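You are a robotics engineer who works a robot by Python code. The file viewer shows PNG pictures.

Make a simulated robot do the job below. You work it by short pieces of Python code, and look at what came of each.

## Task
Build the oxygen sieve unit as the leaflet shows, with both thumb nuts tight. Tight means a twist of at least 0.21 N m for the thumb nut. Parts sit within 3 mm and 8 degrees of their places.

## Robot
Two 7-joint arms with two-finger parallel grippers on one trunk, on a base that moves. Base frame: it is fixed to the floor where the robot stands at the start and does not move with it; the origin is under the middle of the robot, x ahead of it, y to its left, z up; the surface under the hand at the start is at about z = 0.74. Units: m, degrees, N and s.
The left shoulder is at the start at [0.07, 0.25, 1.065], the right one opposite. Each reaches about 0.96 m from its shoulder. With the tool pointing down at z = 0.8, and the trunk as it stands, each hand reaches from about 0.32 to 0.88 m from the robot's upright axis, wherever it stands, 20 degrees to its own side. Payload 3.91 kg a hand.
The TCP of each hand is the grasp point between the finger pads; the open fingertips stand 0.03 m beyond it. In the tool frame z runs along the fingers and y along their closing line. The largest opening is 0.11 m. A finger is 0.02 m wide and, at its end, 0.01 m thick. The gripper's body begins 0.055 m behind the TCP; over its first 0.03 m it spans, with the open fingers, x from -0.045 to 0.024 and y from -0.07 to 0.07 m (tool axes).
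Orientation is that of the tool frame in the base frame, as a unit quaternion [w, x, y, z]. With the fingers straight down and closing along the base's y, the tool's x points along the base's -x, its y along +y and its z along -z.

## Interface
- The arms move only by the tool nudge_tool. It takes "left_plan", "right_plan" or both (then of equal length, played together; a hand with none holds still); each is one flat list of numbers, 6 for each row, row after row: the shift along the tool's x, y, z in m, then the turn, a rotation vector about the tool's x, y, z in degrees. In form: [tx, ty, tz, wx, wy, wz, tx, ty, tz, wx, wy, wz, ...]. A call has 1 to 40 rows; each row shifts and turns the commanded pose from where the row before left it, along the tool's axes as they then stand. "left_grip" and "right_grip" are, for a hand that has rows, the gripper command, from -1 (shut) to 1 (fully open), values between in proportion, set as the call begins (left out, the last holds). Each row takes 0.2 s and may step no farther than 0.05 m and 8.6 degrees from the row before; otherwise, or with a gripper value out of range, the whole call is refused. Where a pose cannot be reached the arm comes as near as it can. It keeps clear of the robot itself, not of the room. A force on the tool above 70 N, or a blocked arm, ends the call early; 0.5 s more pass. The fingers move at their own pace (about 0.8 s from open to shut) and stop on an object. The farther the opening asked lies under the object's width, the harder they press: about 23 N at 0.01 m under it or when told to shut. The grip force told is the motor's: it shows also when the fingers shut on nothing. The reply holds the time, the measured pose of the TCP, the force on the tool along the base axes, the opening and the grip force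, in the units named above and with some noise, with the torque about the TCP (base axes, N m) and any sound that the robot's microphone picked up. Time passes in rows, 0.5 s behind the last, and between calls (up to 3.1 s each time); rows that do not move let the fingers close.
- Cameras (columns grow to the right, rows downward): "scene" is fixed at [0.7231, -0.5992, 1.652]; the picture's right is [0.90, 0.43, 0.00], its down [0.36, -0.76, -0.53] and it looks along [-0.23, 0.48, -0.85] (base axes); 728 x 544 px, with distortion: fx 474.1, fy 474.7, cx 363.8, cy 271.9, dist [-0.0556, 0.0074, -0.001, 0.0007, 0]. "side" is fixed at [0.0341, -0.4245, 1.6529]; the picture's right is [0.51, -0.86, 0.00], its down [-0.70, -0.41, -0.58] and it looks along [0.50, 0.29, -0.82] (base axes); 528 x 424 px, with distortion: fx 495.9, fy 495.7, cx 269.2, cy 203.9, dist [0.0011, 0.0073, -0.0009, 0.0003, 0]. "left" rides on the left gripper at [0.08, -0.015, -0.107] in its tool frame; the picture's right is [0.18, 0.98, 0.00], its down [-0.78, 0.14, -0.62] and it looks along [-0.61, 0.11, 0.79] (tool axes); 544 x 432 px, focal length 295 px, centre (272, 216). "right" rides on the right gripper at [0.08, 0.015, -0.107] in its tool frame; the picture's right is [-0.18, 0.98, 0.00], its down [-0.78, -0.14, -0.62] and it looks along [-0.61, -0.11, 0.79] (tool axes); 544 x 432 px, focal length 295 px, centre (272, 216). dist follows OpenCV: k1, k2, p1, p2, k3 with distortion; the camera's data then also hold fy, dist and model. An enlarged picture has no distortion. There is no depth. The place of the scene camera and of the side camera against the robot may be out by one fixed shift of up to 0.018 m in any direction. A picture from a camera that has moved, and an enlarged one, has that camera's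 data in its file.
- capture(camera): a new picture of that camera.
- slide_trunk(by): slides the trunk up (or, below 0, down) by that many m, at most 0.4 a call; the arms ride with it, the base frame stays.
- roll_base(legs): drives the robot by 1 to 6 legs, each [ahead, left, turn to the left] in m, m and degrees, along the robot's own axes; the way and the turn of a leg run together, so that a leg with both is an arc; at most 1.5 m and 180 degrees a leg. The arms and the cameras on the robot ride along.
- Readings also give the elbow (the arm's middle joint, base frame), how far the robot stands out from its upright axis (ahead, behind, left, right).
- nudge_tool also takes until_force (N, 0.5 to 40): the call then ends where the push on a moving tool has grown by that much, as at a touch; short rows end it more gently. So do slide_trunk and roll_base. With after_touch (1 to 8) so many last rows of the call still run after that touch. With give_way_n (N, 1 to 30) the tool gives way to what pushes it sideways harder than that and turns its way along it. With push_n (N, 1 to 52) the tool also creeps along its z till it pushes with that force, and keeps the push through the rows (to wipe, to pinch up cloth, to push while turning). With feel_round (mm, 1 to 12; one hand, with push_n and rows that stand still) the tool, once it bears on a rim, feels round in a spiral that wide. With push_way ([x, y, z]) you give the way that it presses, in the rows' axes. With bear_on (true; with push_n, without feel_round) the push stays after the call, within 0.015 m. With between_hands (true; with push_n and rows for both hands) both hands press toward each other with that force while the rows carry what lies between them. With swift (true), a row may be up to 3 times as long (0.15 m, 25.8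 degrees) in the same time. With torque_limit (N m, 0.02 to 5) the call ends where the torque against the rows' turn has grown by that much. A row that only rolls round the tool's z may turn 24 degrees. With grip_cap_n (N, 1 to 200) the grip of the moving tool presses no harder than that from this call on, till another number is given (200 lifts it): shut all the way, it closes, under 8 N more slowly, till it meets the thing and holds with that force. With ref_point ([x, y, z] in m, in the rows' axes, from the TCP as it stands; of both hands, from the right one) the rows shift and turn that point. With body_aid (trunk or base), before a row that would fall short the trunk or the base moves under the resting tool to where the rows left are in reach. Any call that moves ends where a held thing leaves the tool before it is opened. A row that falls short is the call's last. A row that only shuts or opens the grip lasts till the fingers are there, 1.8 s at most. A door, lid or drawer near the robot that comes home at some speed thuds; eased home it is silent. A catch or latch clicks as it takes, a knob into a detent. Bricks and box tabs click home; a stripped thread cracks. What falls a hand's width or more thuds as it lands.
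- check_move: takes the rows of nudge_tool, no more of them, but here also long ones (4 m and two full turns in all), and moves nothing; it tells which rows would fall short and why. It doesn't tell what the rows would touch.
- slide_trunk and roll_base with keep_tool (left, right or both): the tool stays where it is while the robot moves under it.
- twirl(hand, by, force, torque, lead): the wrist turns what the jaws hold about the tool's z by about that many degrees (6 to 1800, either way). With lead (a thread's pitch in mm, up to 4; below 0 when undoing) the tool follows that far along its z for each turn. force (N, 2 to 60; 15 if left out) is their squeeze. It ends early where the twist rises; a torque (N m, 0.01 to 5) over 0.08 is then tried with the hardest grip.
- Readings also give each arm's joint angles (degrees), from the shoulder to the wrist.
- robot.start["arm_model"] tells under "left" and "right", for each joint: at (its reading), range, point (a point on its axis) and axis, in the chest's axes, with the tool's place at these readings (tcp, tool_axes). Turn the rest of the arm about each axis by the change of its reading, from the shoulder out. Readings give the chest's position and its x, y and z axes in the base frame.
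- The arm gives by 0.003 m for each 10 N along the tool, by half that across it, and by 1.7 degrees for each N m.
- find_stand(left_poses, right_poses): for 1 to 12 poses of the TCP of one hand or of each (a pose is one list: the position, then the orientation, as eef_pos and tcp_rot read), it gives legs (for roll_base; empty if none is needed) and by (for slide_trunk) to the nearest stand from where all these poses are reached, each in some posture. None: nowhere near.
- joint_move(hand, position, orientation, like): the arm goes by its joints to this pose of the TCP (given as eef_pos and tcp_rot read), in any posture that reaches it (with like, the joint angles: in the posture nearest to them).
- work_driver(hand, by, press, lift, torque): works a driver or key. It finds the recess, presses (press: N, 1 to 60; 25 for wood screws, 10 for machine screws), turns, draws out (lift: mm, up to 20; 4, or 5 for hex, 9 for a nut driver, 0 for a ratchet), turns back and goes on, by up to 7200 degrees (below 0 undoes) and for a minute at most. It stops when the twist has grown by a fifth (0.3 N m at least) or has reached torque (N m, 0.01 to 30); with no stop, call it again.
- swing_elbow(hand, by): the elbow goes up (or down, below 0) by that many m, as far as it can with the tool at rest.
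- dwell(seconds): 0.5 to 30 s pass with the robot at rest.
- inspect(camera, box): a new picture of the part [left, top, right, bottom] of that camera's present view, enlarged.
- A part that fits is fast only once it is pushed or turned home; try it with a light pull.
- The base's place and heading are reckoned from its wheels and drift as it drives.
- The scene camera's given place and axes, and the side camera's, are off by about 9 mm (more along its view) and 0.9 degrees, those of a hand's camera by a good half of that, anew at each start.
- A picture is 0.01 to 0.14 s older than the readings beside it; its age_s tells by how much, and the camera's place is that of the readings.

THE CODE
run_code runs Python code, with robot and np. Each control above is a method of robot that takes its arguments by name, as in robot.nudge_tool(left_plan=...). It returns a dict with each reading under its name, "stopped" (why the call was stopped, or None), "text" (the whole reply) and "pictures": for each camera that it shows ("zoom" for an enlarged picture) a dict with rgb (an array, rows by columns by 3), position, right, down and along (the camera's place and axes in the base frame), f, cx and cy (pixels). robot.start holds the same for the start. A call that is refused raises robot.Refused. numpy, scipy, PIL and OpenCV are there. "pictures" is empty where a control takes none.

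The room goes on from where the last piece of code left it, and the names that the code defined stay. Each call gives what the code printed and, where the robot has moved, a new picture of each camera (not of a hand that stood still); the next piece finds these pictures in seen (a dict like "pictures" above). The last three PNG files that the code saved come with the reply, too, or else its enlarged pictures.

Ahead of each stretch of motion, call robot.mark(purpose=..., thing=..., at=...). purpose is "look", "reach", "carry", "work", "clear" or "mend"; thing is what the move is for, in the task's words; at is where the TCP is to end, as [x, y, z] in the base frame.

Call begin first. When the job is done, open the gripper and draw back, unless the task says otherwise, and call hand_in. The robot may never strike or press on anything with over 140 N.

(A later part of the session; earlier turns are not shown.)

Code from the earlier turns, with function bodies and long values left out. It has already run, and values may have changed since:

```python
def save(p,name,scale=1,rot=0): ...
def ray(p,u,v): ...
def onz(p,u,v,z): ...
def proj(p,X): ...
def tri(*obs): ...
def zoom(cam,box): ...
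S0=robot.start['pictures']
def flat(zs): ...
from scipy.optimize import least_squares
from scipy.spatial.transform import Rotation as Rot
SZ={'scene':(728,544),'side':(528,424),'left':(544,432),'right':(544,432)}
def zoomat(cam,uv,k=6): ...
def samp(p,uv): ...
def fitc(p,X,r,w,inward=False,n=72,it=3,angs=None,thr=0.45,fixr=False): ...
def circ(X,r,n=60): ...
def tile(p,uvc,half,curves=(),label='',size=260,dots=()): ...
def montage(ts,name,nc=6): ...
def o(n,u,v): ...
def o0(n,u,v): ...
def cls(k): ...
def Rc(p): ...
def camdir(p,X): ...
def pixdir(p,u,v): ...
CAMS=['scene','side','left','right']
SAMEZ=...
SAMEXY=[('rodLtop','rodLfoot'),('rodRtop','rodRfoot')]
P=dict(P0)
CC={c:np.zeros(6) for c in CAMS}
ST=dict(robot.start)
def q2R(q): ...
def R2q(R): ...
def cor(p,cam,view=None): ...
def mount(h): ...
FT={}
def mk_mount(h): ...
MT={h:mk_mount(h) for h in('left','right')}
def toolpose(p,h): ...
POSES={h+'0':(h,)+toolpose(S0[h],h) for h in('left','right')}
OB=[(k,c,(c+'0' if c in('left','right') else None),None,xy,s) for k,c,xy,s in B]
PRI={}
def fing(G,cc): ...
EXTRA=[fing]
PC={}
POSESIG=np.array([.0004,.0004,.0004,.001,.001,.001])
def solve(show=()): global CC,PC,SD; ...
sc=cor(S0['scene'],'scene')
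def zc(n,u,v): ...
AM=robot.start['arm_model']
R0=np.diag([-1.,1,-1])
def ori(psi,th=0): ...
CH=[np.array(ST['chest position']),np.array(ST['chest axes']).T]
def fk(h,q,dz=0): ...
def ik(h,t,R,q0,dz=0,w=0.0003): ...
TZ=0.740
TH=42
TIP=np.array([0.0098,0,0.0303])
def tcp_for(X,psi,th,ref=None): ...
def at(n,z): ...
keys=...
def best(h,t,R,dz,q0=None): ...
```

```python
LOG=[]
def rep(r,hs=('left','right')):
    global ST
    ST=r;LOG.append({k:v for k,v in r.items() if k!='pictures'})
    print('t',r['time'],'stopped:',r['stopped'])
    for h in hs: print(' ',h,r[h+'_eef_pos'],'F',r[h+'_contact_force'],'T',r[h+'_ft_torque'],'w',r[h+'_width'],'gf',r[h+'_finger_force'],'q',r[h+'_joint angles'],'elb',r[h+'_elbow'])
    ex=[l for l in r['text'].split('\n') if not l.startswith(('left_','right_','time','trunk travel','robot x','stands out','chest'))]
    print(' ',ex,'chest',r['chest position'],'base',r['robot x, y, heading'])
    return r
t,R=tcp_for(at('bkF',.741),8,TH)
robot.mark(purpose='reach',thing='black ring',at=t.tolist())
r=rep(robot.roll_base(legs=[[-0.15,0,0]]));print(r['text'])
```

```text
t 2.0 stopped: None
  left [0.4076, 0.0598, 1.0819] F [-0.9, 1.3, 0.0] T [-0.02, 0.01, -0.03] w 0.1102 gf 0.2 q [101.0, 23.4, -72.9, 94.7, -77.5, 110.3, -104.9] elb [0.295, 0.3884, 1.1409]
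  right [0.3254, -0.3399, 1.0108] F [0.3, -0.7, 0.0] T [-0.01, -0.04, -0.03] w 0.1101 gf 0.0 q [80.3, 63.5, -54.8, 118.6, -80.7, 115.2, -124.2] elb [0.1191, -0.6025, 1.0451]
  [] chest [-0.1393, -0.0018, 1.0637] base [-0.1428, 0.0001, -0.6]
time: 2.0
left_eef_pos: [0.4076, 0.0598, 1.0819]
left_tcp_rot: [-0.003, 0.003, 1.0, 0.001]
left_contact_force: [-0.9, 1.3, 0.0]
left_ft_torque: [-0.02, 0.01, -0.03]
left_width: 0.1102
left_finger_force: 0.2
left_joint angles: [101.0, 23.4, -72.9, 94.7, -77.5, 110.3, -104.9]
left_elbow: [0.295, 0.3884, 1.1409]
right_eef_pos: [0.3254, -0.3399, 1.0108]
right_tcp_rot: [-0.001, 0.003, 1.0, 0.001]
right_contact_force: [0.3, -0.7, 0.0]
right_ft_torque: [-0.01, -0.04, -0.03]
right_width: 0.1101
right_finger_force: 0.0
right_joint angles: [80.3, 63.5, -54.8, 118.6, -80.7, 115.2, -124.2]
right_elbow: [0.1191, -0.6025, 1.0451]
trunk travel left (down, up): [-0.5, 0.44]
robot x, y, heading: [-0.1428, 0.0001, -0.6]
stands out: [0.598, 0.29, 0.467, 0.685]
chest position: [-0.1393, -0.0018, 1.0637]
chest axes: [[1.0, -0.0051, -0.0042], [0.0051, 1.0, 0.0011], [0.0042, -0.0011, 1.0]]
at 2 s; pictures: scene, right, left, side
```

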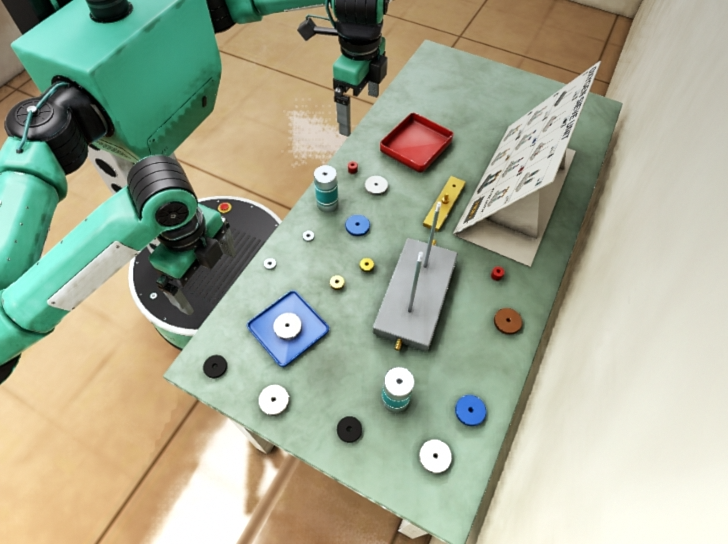

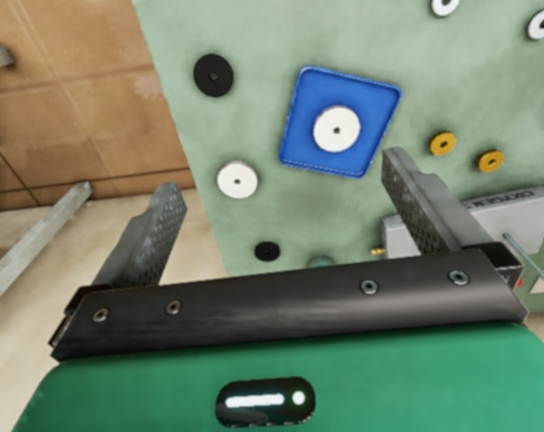

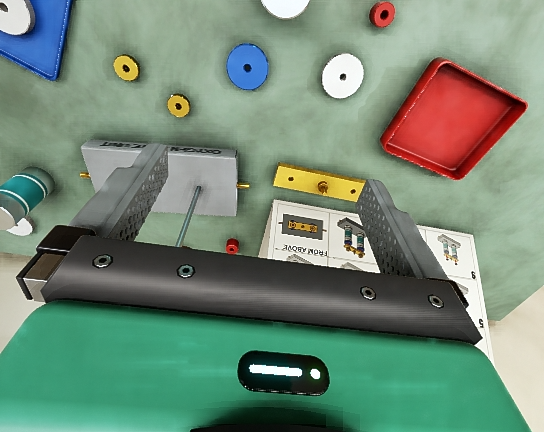

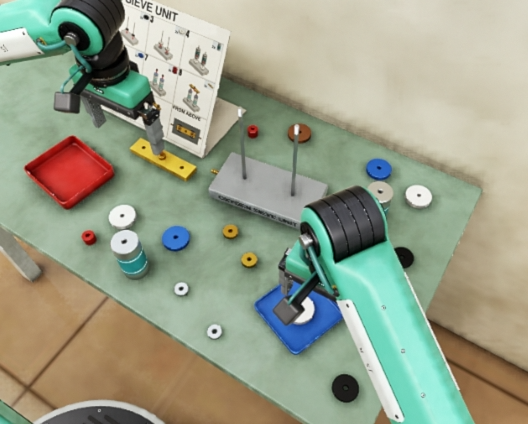

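```python
for k in list(POSES): POSES[k]=POSES[k][:3]+(0,)
STAND=1;STD={0:np.zeros(6),1:np.zeros(6)}
def solve(show=()):
    global CC,PC,SD
    names=sorted({b[0] for b in OB});pl=list(POSES);ns=len(STD)-1
    ni={n:i for i,n in enumerate(names)};pi={v:i+1 for i,v in enumerate(pl)};pi[None]=0
    x0=np.concatenate([CC[c] for c in CAMS]+[P[n] for n in names]+[PC.get(v,np.zeros(6)) for v in pl]+[STD[i+1] for i in range(ns)])
    bi=np.array([ni[b[0]] for b in OB]);bc=np.array([CAMS.index(b[1]) for b in OB]);bcp=np.array([pi[b[2]] for b in OB]);bpp=np.array([pi[b[3]] for b in OB])
    bxy=np.array([b[4] for b in OB]);bs=np.array([b[5] for b in OB])
    cpos=np.array([S0['scene']['position'],S0['side']['position'],MT['left'][0],MT['right'][0]]);cR=np.array([Rc(S0['scene']),Rc(S0['side']),MT['left'][1],MT['right'][1]])
    ppos=np.array([np.zeros(3)]+[POSES[v][1] for v in pl]);pR=np.array([np.eye(3)]+[POSES[v][2] for v in pl]);pst=np.array([0]+[POSES[v][3] for v in pl])
    n1=24+3*len(names);n2=n1+6*len(pl)
    def unpack(x): return x[:24].reshape(4,6),x[24:n1].reshape(-1,3),x[n1:n2].reshape(-1,6),x[n2:].reshape(-1,6)
    mv=lambda R,v:np.einsum('nij,nj->ni',R,v);mtv=lambda R,v:np.einsum('nji,nj->ni',R,v)
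    def f(x,parts=False):
        cc,pt,vv,ss=unpack(x);v2=np.vstack([np.zeros(6),vv]);s2=np.vstack([np.zeros(6),ss])
        cp=cpos+mv(cR,cc[:,:3]);cr=cR@Rot.from_rotvec(cc[:,3:]).as_matrix()
        sR=Rot.from_rotvec(s2[:,3:]).as_matrix()[pst]
        pp=mv(sR,ppos)+s2[pst,:3]+v2[:,:3];pr=Rot.from_rotvec(v2[:,3:]).as_matrix()@sR@pR
        Wd=pp[bpp]+mv(pr[bpp],pt[bi]);L=mtv(pr[bcp],Wd-pp[bcp]);c=mtv(cr[bc],L-cp[bc]);e=(c[:,:2]/c[:,2:]-bxy)
        if parts: return e*c[:,2:]
        e=e/bs[:,None]; e=e/np.sqrt(np.sqrt(1+(e/2.5)**2))
        rs=[e.ravel(),(cc[:2]/[.011,.011,.013,.01,.01,.01]).ravel(),(cc[2:]/[.004,.004,.006,.006,.006,.006]).ravel(),(vv/POSESIG).ravel(),(ss/[.01,.01,.0001,.0001,.0001,.02]).ravel()]
        G=lambda n:pt[ni[n]]
        rs.append([(G(a)[2]-G(b)[2])/0.0002 for a,b in SAMEZ if a in ni and b in ni])
        for a,b in SAMEXY:
            if a in ni and b in ni: rs.append((G(a)-G(b))[:2]/0.0002)
        for n,(m,sg) in PRI.items():
            if n in ni: rs.append((G(n)-m)/sg)
        for g in EXTRA: rs.append(np.atleast_1d(g(G,cc)))
        return np.concatenate(rs)
    x=x0.copy()
    for it in range(8):
        r0=f(x);J=np.empty((len(r0),len(x)))
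        for i in range(len(x)):
            y=x.copy();y[i]+=1e-6;J[:,i]=(f(y)-r0)/1e-6
        A=J.T@J;dx=np.linalg.solve(A+1e-3*np.eye(len(x)),-J.T@r0);a=1
        while (f(x+a*dx)**2).sum()>(r0**2).sum() and a>0.01:a/=2
        x=x+a*dx
        if np.abs(dx).max()<2e-5:break
    cc,pt,vv,ss=unpack(x);CC={c:cc[i] for i,c in enumerate(CAMS)};PC={v:vv[i] for i,v in enumerate(pl)}
    for i in range(ns):STD[i+1]=ss[i].copy()
    sd=np.sqrt(np.diag(np.linalg.inv(A+1e-3*np.eye(len(x)))));SD={}
    for n in names:P[n]=pt[ni[n]].copy();SD[n]=sd[24+3*ni[n]:27+3*ni[n]]
    e=f(x,True)*1000
    print('cost %.1f n %d rms mm %.3f'%((f(x)**2).sum()/2,len(OB),np.sqrt((e**2).mean())))
    if show=='all':
        for i,c in enumerate(CAMS):print(c,CC[c][:3]*1000,np.degrees(CC[c][3:]),'sd',sd[6*i:6*i+3]*1000)
        print('stands',STD)
    for n in (names if show=='all' else show):print(n,P[n],(SD[n]*1000).round(1))
    for b,ee in zip(OB,e):
        if np.abs(ee).max()>0.8:print('  res',b[:4],ee)
def toW(t,R,st=None):
    s=STD[STAND if st is None else st];Rs=Rot.from_rotvec(s[3:]).as_matrix();return Rs@t+s[:3],Rs@R
def poseW(pid):
    h,t,R,st=POSES[pid];t,R=toW(t,R,st);d=PC.get(pid,np.zeros(6));return t+d[:3],Rot.from_rotvec(d[3:]).as_matrix()@R
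CUR={}
def newpose(h):
    p=robot.capture(camera=h)['pictures'][h];pid='%s@%.1f'%(h,ST['time'])
    POSES[pid]=(h,)+toolpose(p,h)+(STAND,);CUR[h]=pid;FULL[h]=p;return pid
FULL={'scene':S0['scene'],'side':S0['side']}
def cor(p,cam,pid=None):
    q=dict(p);d=CC[cam]
    if cam in('left','right'):
        t,R=poseW(pid or CUR[cam]);pos=t+R@MT[cam][0];R=R@MT[cam][1]
    else: pos=np.array(S0[cam]['position']);R=Rc(S0[cam])
    q['position']=pos+R@d[:3];R2=R@Rot.from_rotvec(d[3:]).as_matrix()
    q['right'],q['down'],q['along']=R2[:,0],R2[:,1],R2[:,2];return q
def look(cam,X,rad):
    f=cor(FULL[cam],cam);uv=proj(f,X)[0];dep=np.dot(X-f['position'],f['along'])
    half=np.abs(proj(f,circ(X,rad))-uv).max()
    k=min(6,SZ[cam][1]/(2*half*1.1));return cor(zoomat(cam,uv,max(k,1)),cam)
RH={'can':0.006,'red':0.0047,'wh':0.0045,'bl':0.0057,'wa':0.0055,'nut':0.0051,'bro':0.0047,'bk':0.0055,'brH':0.0048}
RO={'can':0.025,'red':0.0128,'wh':0.0288,'bl':0.028,'wa':0.0131,'nut':0.0152,'bro':0.0286,'bk':0.0233,'brH':0.01}
CAND=[]
def measure(lst,w=0.0025,name='a.png',nc=6):
    global CAND
    CAND=[];ts=[]
    for cam,n in lst:
        c=cls(n);X=P[n];p=look(cam,X,RO[c]*1.3+w)
        Xo=X
        if w>0.003 and c!='brH': Xo,ro,eo,_=fitc(p,X,RO[c],w)
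        Xh,rh,eh,_=fitc(p,Xo,RH[c],0.0025,inward=True)
        Xo,ro,eo,_=fitc(p,Xh,RO[c],0.002) if c!='brH' else (Xh,RO[c],0,0)
        print(len(CAND),cam,n,'d',((Xh-X)[:2]*1000).round(2),'rh %.2f %.2f ro %.2f %.2f'%(rh*1e3,eh*1e3,ro*1e3,eo*1e3),'o-h',((Xo-Xh)[:2]*1000).round(2))
        CAND.append((n,cam,CUR.get(cam),None,camdir(p,Xh),max(0.00025,2*eh)/np.linalg.norm(X-p['position'])))
        uv=proj(p,X)[0];half=np.abs(proj(p,circ(X,RO[c]*1.25))-uv).max()
        ts.append(tile(p,uv,half,[circ(Xh,rh,20),circ(Xo,ro,40)],'%d %s %s'%(len(ts),n,cam)))
    montage(ts,name,nc)
def accept(skip=()):
    global CAND
    for i,c in enumerate(CAND):
        if i not in skip: OB.append(c)
    CAND=[]
newpose('left');newpose('right')
measure([('right',n) for n in('bkN','whT','whN','nut1','nut2','wa2','bkF')]+[('left',n) for n in('whT','nut1','nut2','blL','whL','redL','brH1','brH2','redF')]+[('side',n) for n in('blR','whF','canR')]+[('scene','wa2')],w=0.006)
```

```text
0 right bkN d [-0.88 -0.68] rh 4.25 0.12 ro 24.14 0.19 o-h [ 0.37 -0.51]
1 right whT d [-0.58 -2.06] rh 4.44 0.03 ro 28.94 0.04 o-h [-0.02 -0.01]
2 right whN d [-0.49 -1.5 ] rh 4.46 0.03 ro 28.91 0.07 o-h [-0.02  0.02]
3 right nut1 d [-1.14 -2.83] rh 5.06 0.06 ro 15.74 0.14 o-h [-0.87 -0.81]
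4 right nut2 d [-0.9  -2.55] rh 5.06 0.06 ro 15.17 0.11 o-h [-0.08 -0.12]
5 right wa2 d [-0.31 -2.74] rh 5.50 0.01 ro 12.97 0.02 o-h [-0.02  0.  ]
6 right bkF d [-0.36 -1.61] rh 5.53 0.12 ro 23.73 0.06 o-h [-1.32  0.25]
7 left whT d [-1.64 -0.3 ] rh 4.73 0.09 ro 28.49 0.07 o-h [0.46 0.5 ]
8 left nut1 d [-0.99 -0.26] rh 5.15 0.04 ro 15.25 0.11 o-h [-0.01 -0.02]
9 left nut2 d [-1.13 -0.33] rh 5.16 0.04 ro 15.23 0.09 o-h [-0.  0.]
10 left blL d [-1.03 -0.3 ] rh 5.77 0.02 ro 27.74 0.04 o-h [-0.01  0.01]
11 left whL d [-0.9   0.01] rh 4.57 0.04 ro 28.95 0.05 o-h [ 0.01 -0.  ]
12 left redL d [-0.59  0.18] rh 5.57 0.02 ro 12.03 0.04 o-h [-0.01  0.02]
13 left brH1 d [-0.66 -0.23] rh 4.90 0.06 ro 10.00 0.00 o-h [0. 0.]
14 left brH2 d [-0.88 -0.28] rh 4.89 0.04 ro 10.00 0.00 o-h [0. 0.]
15 left redF d [-1.31 -0.39] rh 4.60 0.07 ro 12.83 0.08 o-h [-0.14 -0.02]
16 side blR d [ 0.41 -0.35] rh 5.74 0.08 ro 27.78 0.11 o-h [-0.07 -0.  ]
17 side whF d [-0.03 -0.32] rh 4.59 0.06 ro 28.94 0.06 o-h [0.03 0.01]
18 side canR d [ 0.31 -0.19] rh 6.02 0.05 ro 24.91 0.09 o-h [-0.01 -0.02]
19 scene wa2 d [ 0.08 -0.04] rh 5.44 0.08 ro 13.03 0.06 o-h [ 0.1  -0.08]
at 2 s; pictures: a.png
```

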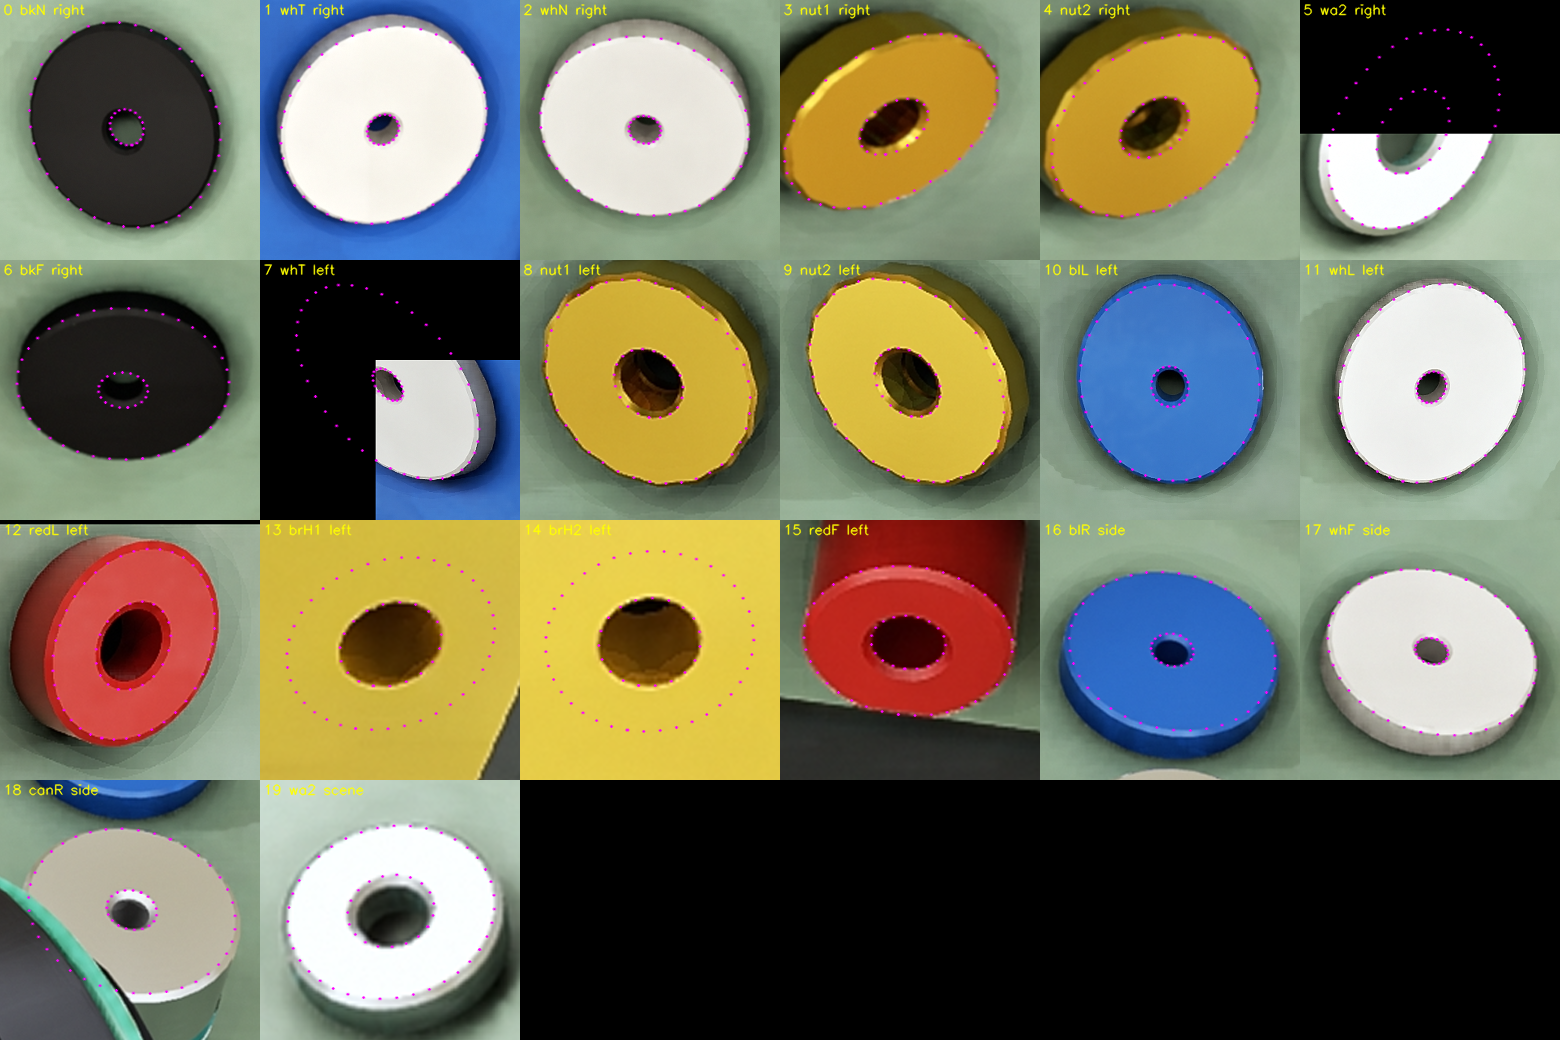

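```python
accept(skip=(0,6,7,15));OB=[b for b in OB if not(b[0]=='bkF' and b[1]=='right')]
solve('all');print({k:np.r_[v[:3]*1000,np.degrees(v[3:])].round(2) for k,v in PC.items()})
for h in('left','right'):
    t,R=POSES[CUR[h]][1:3];print(h,t-ST[h+'_eef_pos'],np.degrees(Rot.from_matrix(R@q2R(ST[h+'_tcp_rot']).T).as_rotvec()))
from scipy.spatial.transform import Slerp
def dense(wps,blend=0.04):
    # wps: [(t,R)], corners rounded; returns dense poses and a cost-like arc length
    T=np.array([w[0] for w in wps]);Rs=Rot.from_matrix([w[1] for w in wps])
    L=[max(np.linalg.norm(T[i+1]-T[i]),(Rs[i+1]*Rs[i].inv()).magnitude()*0.32,1e-5) for i in range(len(T)-1)]
    s=np.r_[0,np.cumsum(L)];sl=Slerp(s,Rs)
    u=np.linspace(0,s[-1],400);bl=np.broadcast_to(blend,(max(len(T)-2,1),))
    pos=np.stack([np.interp(u,s,T[:,k]) for k in range(3)],1);rot=sl(np.clip(u,0,s[-1])).as_matrix()
    for i in range(1,len(T)-1):
        b=min(bl[i-1],L[i-1]*(0.5 if i>1 else 0.8),L[i]*(0.5 if i<len(T)-2 else 0.8))
        if b<=0: continue
        a=T[i]+(T[i-1]-T[i])*b/L[i-1];c=T[i]+(T[i+1]-T[i])*b/L[i]
        ra=(sl(s[i]-b)*Rs[i].inv()).as_rotvec();rc=(sl(s[i]+b)*Rs[i].inv()).as_rotvec()
        for j in np.where(np.abs(u-s[i])<b)[0]:
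            w=(u[j]-s[i]+b)/(2*b);pos[j]=(1-w)**2*a+2*w*(1-w)*T[i]+w*w*c
            rot[j]=(Rot.from_rotvec((1-w)**2*ra+w*w*rc)*Rs[i]).as_matrix()
    return u,pos,rot
def sample(wps,v=0.04,blend=0.04,n=None,acc=0.014):
    u,pos,rot=dense(wps,blend);Ltot=u[-1]
    def prof(n):
        k=np.arange(n);return np.minimum(np.minimum((k+0.7)*acc,(n-k-0.4)*acc*0.7),v)
    if n is None:
        n=1
        while prof(n).sum()<Ltot:n+=1
    st=prof(n);s=np.cumsum(st)/st.sum()*Ltot
    sl=Slerp(u,Rot.from_matrix(rot))
    return [(np.array([np.interp(x,u,pos[:,k]) for k in range(3)]),sl(min(x,u[-1])).as_matrix()) for x in s]
def rows(start,poses):
    t,R=start;out=[]
    for t2,R2 in poses:
        out+=list(R.T@(t2-t))+list(np.degrees(Rot.from_matrix(R.T@R2).as_rotvec()));t,R=t2,R2
    return [float(round(x,6)) for x in out]
CMD={h:poseW(CUR[h]) for h in('left','right')}
def grip(w): return float(np.clip(w/0.055-1,-1,1))
def plan(left=None,right=None,v=0.04,blend=0.04,hold=0,delay={},acc=0.014):
    ps={}
    for h,w in(('left',left),('right',right)):
        if w is not None: ps[h]=[CMD[h]]*delay.get(h,0)+(sample([CMD[h]]+list(w),v,blend.get(h,0.04) if isinstance(blend,dict) else blend,acc=acc) if len(w) else [CMD[h]])
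    n=max(len(p) for p in ps.values())+hold
    return {h:p+[p[-1]]*(n-len(p)) for h,p in ps.items()}
def check(ps):
    r=robot.check_move(**{h+'_plan':rows(CMD[h],p) for h,p in ps.items()});print('rows',[len(p) for p in ps.values()],r['text']);return r
def run(ps,lw=None,rw=None,**kw):
    a={h+'_plan':rows(CMD[h],p) for h,p in ps.items()}
    if lw is not None:a['left_grip']=grip(lw)
    if rw is not None:a['right_grip']=grip(rw)
    r=rep(robot.nudge_tool(**a,**kw),list(ps))
    for h in ps:
        CMD[h]=ps[h][-1];newpose(h);t,R=poseW(CUR[h])
        print('  ',h,'meas-cmd mm',((t-CMD[h][0])*1000).round(1),'deg',np.degrees(Rot.from_matrix(R@CMD[h][1].T).as_rotvec()).round(2))
    return r
tR=tcp_for(at('bkF',.741+.045),8,TH)
ps=plan(right=[(CMD['right'][0]*.5+tR[0]*.5+[0,0,0.02],ori(4,TH*.6)),tR],blend=0.1);check(ps)
```

```text
cost 23.7 n 84 rms mm 0.112
scene [  2.6453 -12.5287   6.4812] [-0.6656  0.2606 -0.4358] sd [0.9804 0.9393 1.3988]
side [-7.8382 -5.5988  7.2876] [-0.2729  0.4517  0.7794] sd [1.0105 1.0384 1.3961]
left [  1.4866   1.4655 -10.2782] [-0.0813  0.3438 -0.2662] sd [0.3666 0.6683 0.8955]
right [-2.9838 -1.4806 -4.5745] [-0.07   -0.0902 -0.3998] sd [0.3364 0.6738 0.9152]
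stands {0: array([0., 0., 0., 0., 0., 0.]), 1: array([ 0.0003,  0.0011,  0.    , -0.    , -0.    , -0.0003])}
bkF [ 0.6099 -0.4041  0.7465] [0.6 0.6 1.3]
bkN [ 0.3112 -0.4118  0.7465] [0.6 0.6 1.2]
blL [0.415  0.0308 0.7506] [0.5 0.5 1.2]
blR [ 0.8042 -0.2719  0.7505] [0.7 0.6 1.2]
brH1 [0.5815 0.2445 0.7524] [0.6 0.8 1.2]
brH2 [0.5758 0.1284 0.7524] [0.6 0.6 1.2]
brown [ 0.8137 -0.0571  0.7497] [0.7 0.6 1.2]
canL [0.3181 0.0606 0.849 ] [0.5 0.6 1.1]
canR [ 0.6642 -0.3127  0.8491] [0.5 0.5 1.1]
f+1+1 [0.0098 0.0559 0.03  ] [0.2 0.2 1. ]
f+1-1 [ 0.0098 -0.0559  0.03  ] [0.2 0.2 1. ]
f-1+1 [-0.0098  0.0559  0.03  ] [0.2 0.2 1. ]
f-1-1 [-0.0098 -0.0559  0.0301] [0.2 0.2 1. ]
nut1 [ 0.4838 -0.0632  0.7536] [0.4 0.5 1.2]
nut2 [ 0.4446 -0.1333  0.7536] [0.4 0.4 1.2]
redF [0.7578 0.0437 0.7599] [0.6 0.6 1.2]
redL [0.3232 0.1896 0.7599] [0.6 0.7 1.2]
rodLfoot [ 0.6072 -0.025   0.7754] [0.5 0.5 1.2]
rodLtop [ 0.6071 -0.0249  0.9896] [0.5 0.5 1.1]
rodRfoot [ 0.6189 -0.1407  0.7753] [0.4 0.4 1.2]
rodRtop [ 0.6189 -0.1406  0.9896] [0.4 0.4 1.1]
wa1 [ 0.324  -0.0472  0.7466] [0.5 0.6 1.2]
wa2 [ 0.2832 -0.1534  0.7466] [0.5 0.5 1.2]
whF [ 0.7738 -0.38    0.7496] [0.7 0.6 1.2]
whL [0.4024 0.1646 0.7497] [0.6 0.7 1.2]
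whN [ 0.454  -0.4185  0.7496] [0.5 0.5 1.2]
whT [ 0.4004 -0.2721  0.7536] [0.5 0.5 1.2]
{'left0': array([-0.21,  0.15,  0.1 ,  0.04,  0.02, -0.03]), 'right0': array([ 0.22, -0.18, -0.4 , -0.05, -0.  ,  0.  ]), 'left@2.0': array([ 0.12, -0.23, -0.12, -0.03, -0.01,  0.03]), 'right@2.0': array([-0.12,  0.23,  0.42,  0.05,  0.  , -0.  ])}
left [-0.0015 -0.0005  0.0002] [ 0.048  -0.1095  0.0658]
right [ 0.0003 -0.0007  0.0008] [-0.02    0.1497  0.0215]
rows [12] every row is in reach
at 2 s; pictures: scene, side
```

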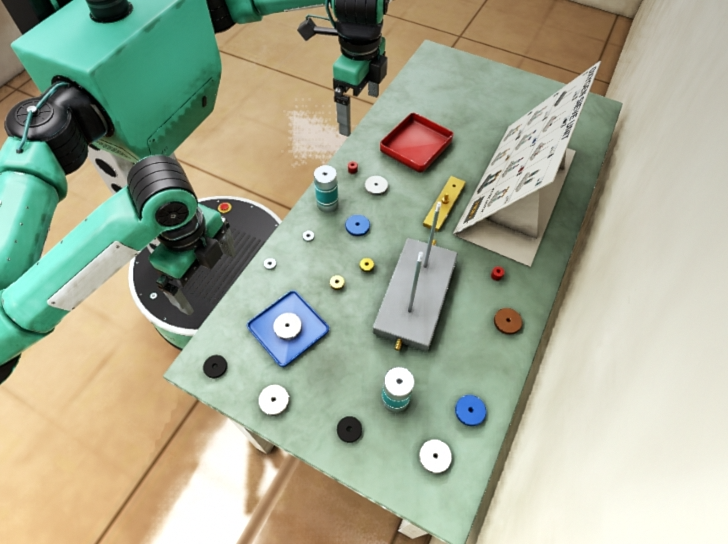

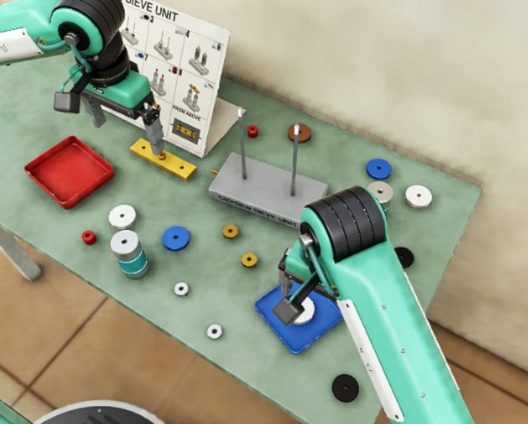

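```python
def boxpts(x0,x1,y0,y1,z0,z1,d=0.006):
    g=np.stack(np.meshgrid(*[np.linspace(a,b,max(2,int(abs(b-a)/d)+1)) for a,b in((x0,x1),(y0,y1),(z0,z1))],indexing='ij'),-1)
    m=np.ones(g.shape[:3],bool);m[1:-1,1:-1,1:-1]=False;return g[m]
def handpts(h,w):
    s=-1 if h=='left' else 1;f=[];
    for k in(-1,1):
        f+=[boxpts(-.01,.01,k*w/2,k*(w/2+.01),.012,.03,.004),boxpts(-.011,.011,k*w/2,k*(w/2+.018),-.04,.012),boxpts(-.013,.013,k*w/2,k*(w/2+.025),-.075,-.04)]
    b=[boxpts(-.025,.025,-.07,.07,-.115,-.055),boxpts(-.047,-.02,-.025,.025,-.12,-.062),boxpts(.068,.105,s*.015-.018,s*.015+.018,-.135,-.097),boxpts(.03,.08,s*.01-.012,s*.01+.012,-.135,-.115)]
    th=np.linspace(0,2*np.pi,40)
    for zz in np.arange(-.245,-.114,.008):
        rr=.042 if zz>-.145 else .06
        b.append(np.stack([rr*np.cos(th),rr*np.sin(th),0*th+zz],1))
    return np.vstack(f),np.vstack(b)
RAD={'can':0.0268,'red':0.0135,'wh':0.03,'bl':0.0292,'wa':0.0142,'nut':0.0163,'bro':0.03,'bk':0.0245}
ONT=['bkF','bkN','blL','blR','brown','canL','canR','nut1','nut2','redF','redL','wa1','wa2','whF','whL','whN','whT']
TOP={'L':0.7754,'R':0.7754};BRIDGE=[True]
def dcyl(X,c,r,z0,z1):
    a=np.linalg.norm(X[:,:2]-c[:2],axis=1)-r;b=np.maximum(X[:,2]-z1,z0-X[:,2])
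    return np.where((a<0)&(b<0),np.maximum(a,b),np.hypot(np.maximum(a,0),np.maximum(b,0)))
def dbox(X,c,Rb,hs):
    q=np.abs((X-c)@Rb)-hs;return np.linalg.norm(np.maximum(q,0),axis=1)+np.minimum(q.max(1),0)
Rz=lambda a:Rot.from_euler('z',a,degrees=True).as_matrix()
def obst():
    O={'table':lambda X:X[:,2]-TZ}
    for n in ONT:O[n]=lambda X,n=n:dcyl(X,P[n],RAD[cls(n)],TZ,P[n][2])
    for s in'LR':
        O['rod'+s]=lambda X,s=s:dcyl(X,P['rod%stop'%s],.004,TZ,P['rod%stop'%s][2])
        if TOP[s]>.777:O['stack'+s]=lambda X,s=s:dcyl(X,P['rod%stop'%s],.03,TZ,TOP[s])
    m=(P['rodLtop']+P['rodRtop'])/2
    O['base']=lambda X:dbox(X,np.array([m[0],m[1],.7577]),Rz(5.8),np.array([.06,.12,.0177]))
    if BRIDGE[0]:
        O['bridge']=lambda X:np.minimum(dbox(X,np.array([.5787,.1865,.746]),Rz(-2.8),np.array([.02,.085,.0064])),dcyl(X,np.array([.5787,.1865]),.012,TZ,.787))
    O['redtray']=lambda X:dbox(X,np.array([.438,.341,.753]),Rz(-12),np.array([.072,.085,.013]))
    O['bluetray']=lambda X:np.maximum(dbox(X,np.array([.399,-.273,.745]),Rz(-22.3),np.array([.065,.065,.005])),-dbox(X,np.array([.399,-.273,.795]),Rz(-22.3),np.array([.056,.056,.0515])))
    a=np.array([.6307,.1106,.742]);b=np.array([.6439,.5277,.742]);c=np.array([.7801,.1015,1.0038]);e1=(b-a)/np.linalg.norm(b-a);e2=c-a;L2=np.linalg.norm(e2);e2/=L2
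    O['leaflet']=lambda X:dbox(X,(b+c)/2,np.stack([e1,e2,np.cross(e1,e2)],1),np.array([.21,L2/2,.003]))
    O['wall']=lambda X:0.9-X[:,0]
    return O
def clear(ps,w,lim=0.025,held=None):
    O=obst()
    for h,p in ps.items():
        ww=w[h] if isinstance(w,dict) else w
        F_,B_=handpts(h,ww);seq=[CMD[h]]+p;seq=seq+[((a[0]+b[0])/2,a[1]) for a,b in zip(seq,seq[1:])]
        out=[]
        for nm,pts in(('fing',F_),('body',B_))+((('held',held),) if held is not None else ()):
            X=np.vstack([t+pts@R.T for t,R in seq])
            for k,fn in O.items():
                d=fn(X).min()
                if d<lim:out.append('%s-%s %.1f'%(nm,k,d*1000))
        print('clear',h,out)
tR=tcp_for(at('bkF',.741+.035),8,TH)
ps=plan(right=[(CMD['right'][0]*.45+tR[0]*.55+[0,-0.02,0.02],ori(4,TH*.6)),tR],blend=0.1);clear(ps,0.075)
robot.mark(purpose='reach',thing='black ring',at=tcp_for(at('bkF',.741),8,TH)[0].tolist())
r=run(ps,rw=0.066)
```

```text
clear right []
t 5.4 stopped: None
  right [0.5969, -0.4061, 0.8066] F [0.6, 0.9, -0.9] T [-0.03, -0.01, -0.01] w 0.0662 gf 0.1 q [63.6, 57.8, -69.3, 88.4, -121.4, 48.8, -153.1] elb [0.133, -0.5796, 0.9722]
  ["right joints allow a turn about the tool's z of: [360.0, -20.0]"] chest [-0.1391, -0.0013, 1.0666] base [-0.1427, 0.0001, -0.6]
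   right meas-cmd mm [ 0.9 -0.5  2.2] deg [-0.07  0.13  0.19]
at 5 s; pictures: scene, right, side
```

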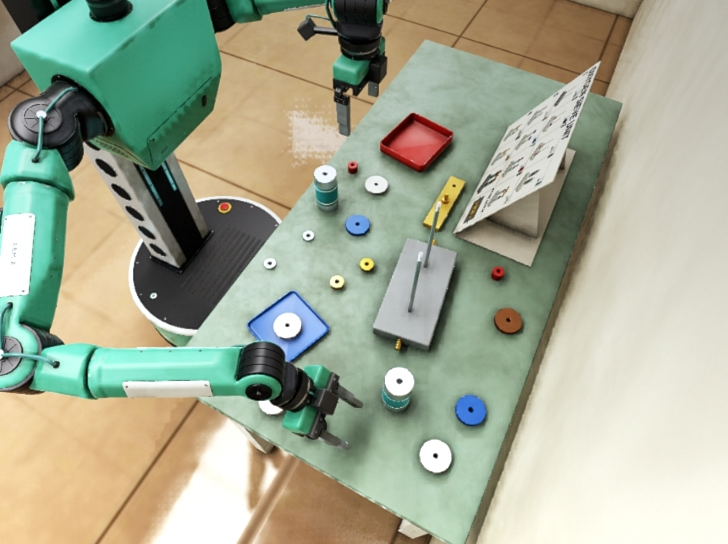

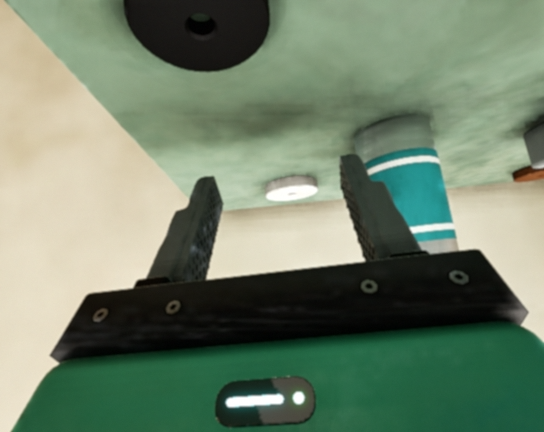

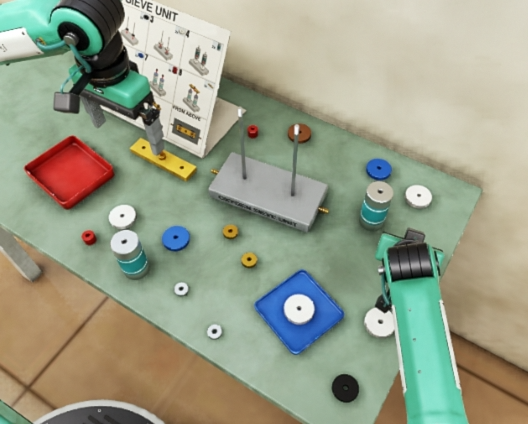

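```python
print(r['text'])
a=zoom('scene',[250,345,400,465]);save(a,'a.png',1.5)
f=cor(FULL['right'],'right');print(proj(f,P['bkF']),proj(f,P['whF']),onz(f,201,24,0.7465), proj(cor(S0['scene'],'scene'),P['bkF']))
save(FULL['right'],'b.png',2)
```

```text
time: 5.4
left_eef_pos: [0.4062, 0.0592, 1.0829]
left_tcp_rot: [-0.002, 0.003, 1.0, 0.001]
left_contact_force: [0.6, 0.7, 0.3]
left_ft_torque: [-0.01, 0.04, 0.01]
left_width: 0.1102
left_finger_force: 0.0
left_joint angles: [100.9, 23.5, -72.9, 95.0, -77.6, 110.2, -104.8]
left_elbow: [0.2964, 0.3905, 1.1433]
right_eef_pos: [0.5969, -0.4061, 0.8066]
right_tcp_rot: [0.356, -0.067, 0.932, 0.025]
right_contact_force: [0.6, 0.9, -0.9]
right_ft_torque: [-0.03, -0.01, -0.01]
right_width: 0.0662
right_finger_force: 0.1
right_joint angles: [63.6, 57.8, -69.3, 88.4, -121.4, 48.8, -153.1]
right_elbow: [0.133, -0.5796, 0.9722]
right joints allow a turn about the tool's z of: [360.0, -20.0]
trunk travel left (down, up): [-0.5, 0.44]
robot x, y, heading: [-0.1427, 0.0001, -0.6]
stands out: [0.775, 0.29, 0.468, 0.658]
chest position: [-0.1391, -0.0013, 1.0666]
chest axes: [[1.0, -0.0051, -0.0041], [0.0051, 1.0, 0.0011], [0.0041, -0.0011, 1.0]]
[[269.487  111.1142]] [[291.5871 191.2322]] [ 0.5492 -0.428   0.7465] [[349.1858 428.8026]]
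at 5 s; pictures: a.png, b.png
```

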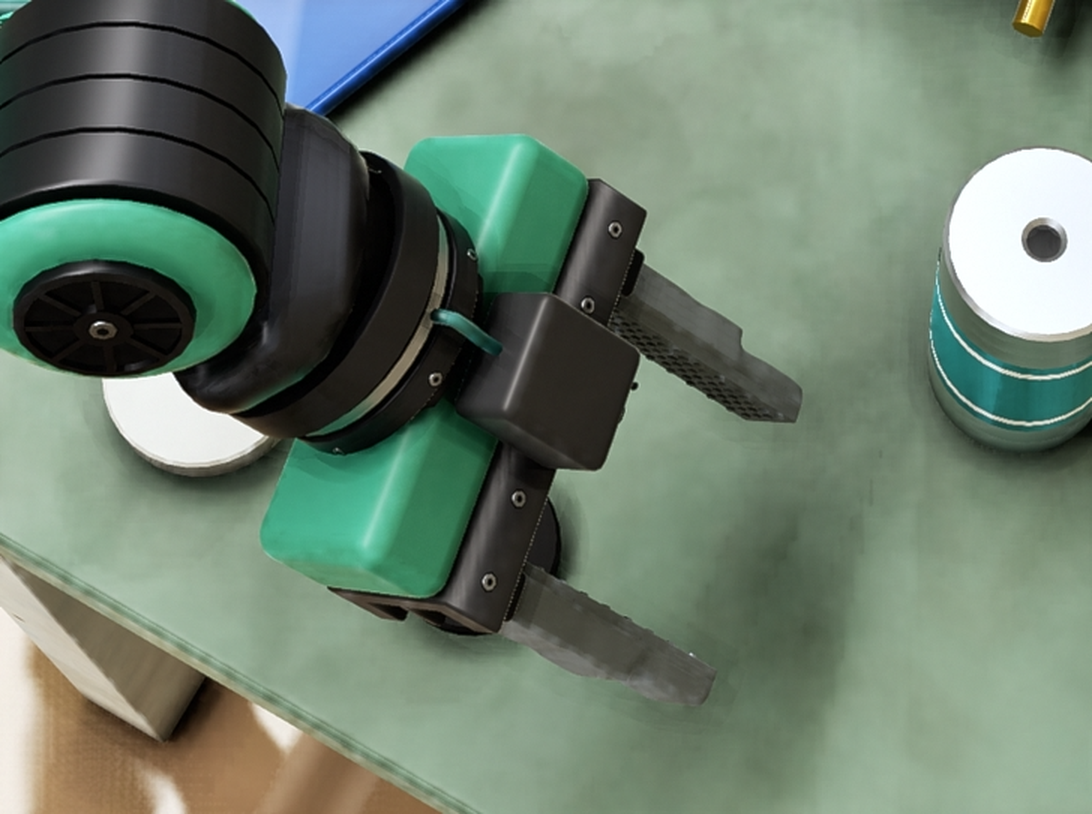

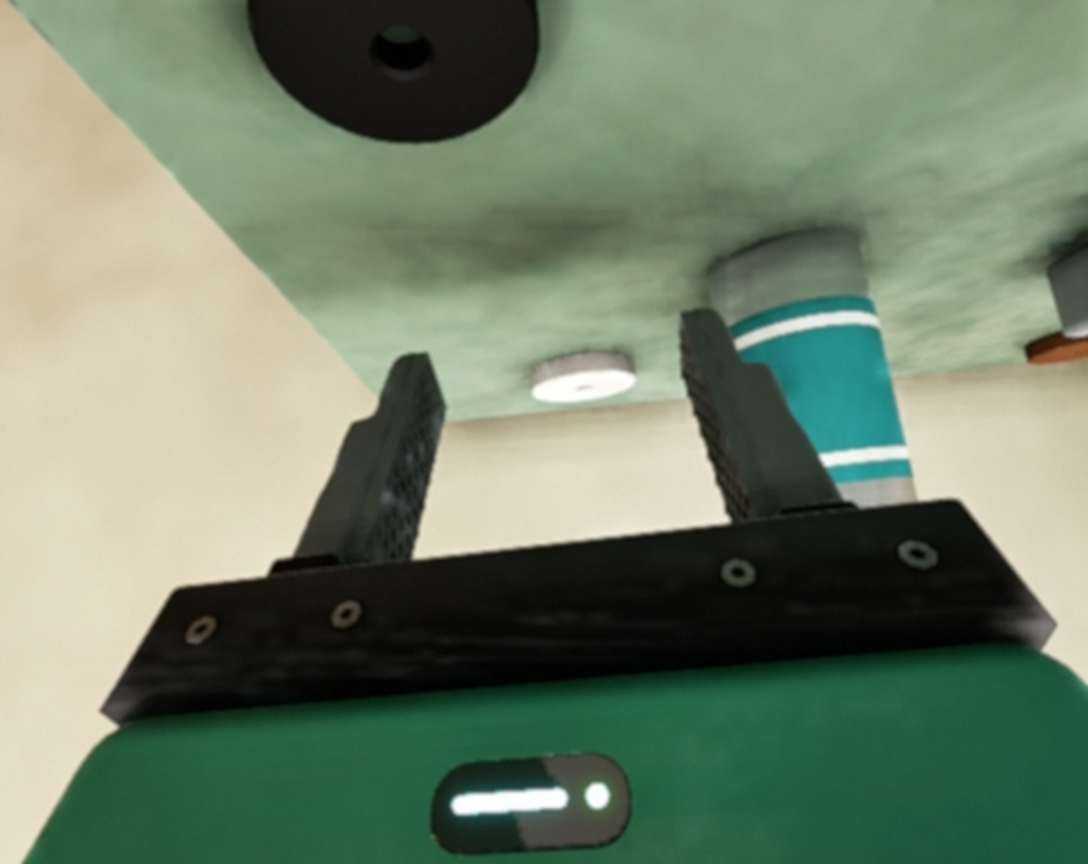

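```python
def moved(n,X):
    global OB
    old=n+'_old%d'%len(OB);P[old]=P[n].copy();OB=[((old,)+b[1:]) if b[0]==n else b for b in OB]
    SAMEZ.append((old,n));SAMEZ.extend([(old if a==n else a,old if b==n else b) for a,b in SAMEZ if n in(a,b) and old not in(a,b)]);P[n]=np.array(X,float)
moved('bkF',[0.5492,-0.428,0.7465])
p=look('right',P['bkF'],0.03)
Xo,ro,eo,_=fitc(p,P['bkF'],0.0235,0.004,angs=np.linspace(-80,100,50));Xh,rh,eh,_=fitc(p,Xo,0.0055,0.0012,inward=True)
print(Xo,ro,eo,Xh,rh,eh)
p2=dict(p);p2['rgb']=(255*(p['rgb']/255.)**0.55).astype(np.uint8)
ts=[tile(p2,proj(p,Xo)[0],280,[circ(Xo,ro),circ(Xh,rh,20)],size=600)]
# finger corners at this width
t,R=poseW(CUR['right']);w=ST['right_width']
for cam in('right','scene'):
  for s in(-1,1):
    W_=t+np.array([[x,s*(w/2+.0008),.03] for x in(-.0098,.0098)])@R.T;X=W_.mean(0)
    q=look(cam,X,0.02);uv=proj(q,X)[0];half=q['f']*0.016/np.dot(X-q['position'],q['along']);FT['right',cam,s]=(q,uv,half)
    q=dict(q);q['rgb']=(255*(q['rgb']/255.)**0.7).astype(np.uint8)
    ts.append(tile(q,uv,half,[W_],f'{cam} {s}',size=600))
montage(ts,'b.png',3)
measure([('side',n) for n in('bkN','whT','whN','canR','canL','whL','whF','blR')]+[('right','whF')])
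```

```text
[ 0.5498 -0.4281  0.7465] 0.023898307708192873 7.684585314274642e-05 [ 0.5507 -0.4283  0.7465] 0.005669539704629855 4.868236062866883e-05
0 side bkN d [ 0.05 -0.01] rh 5.57 0.03 ro 24.51 0.20 o-h [-1.14  0.02]
1 side whT d [ 0.03 -0.03] rh 4.53 0.03 ro 29.03 0.05 o-h [ 0.01 -0.01]
2 side whN d [-0.01 -0.02] rh 4.60 0.06 ro 28.93 0.11 o-h [-0.07 -0.01]
3 side canR d [ 0.13 -0.02] rh 6.03 0.05 ro 24.97 0.05 o-h [-0.07 -0.  ]
4 side canL d [-0.    0.12] rh 6.06 0.04 ro 25.02 0.06 o-h [ 0.01 -0.05]
5 side whL d [ 0.09 -0.02] rh 4.54 0.05 ro 28.96 0.07 o-h [-0.03  0.02]
6 side whF d [-0.07 -0.04] rh 4.59 0.06 ro 28.97 0.07 o-h [ 0.02 -0.01]
7 side blR d [ 0.09 -0.12] rh 5.73 0.07 ro 27.81 0.11 o-h [-0.04 -0.02]
8 right whF d [-0.03  0.01] rh 9.05 0.11 ro 25.09 0.12 o-h [-0.05  0.1 ]
at 5 s; pictures: b.png, a.png
```

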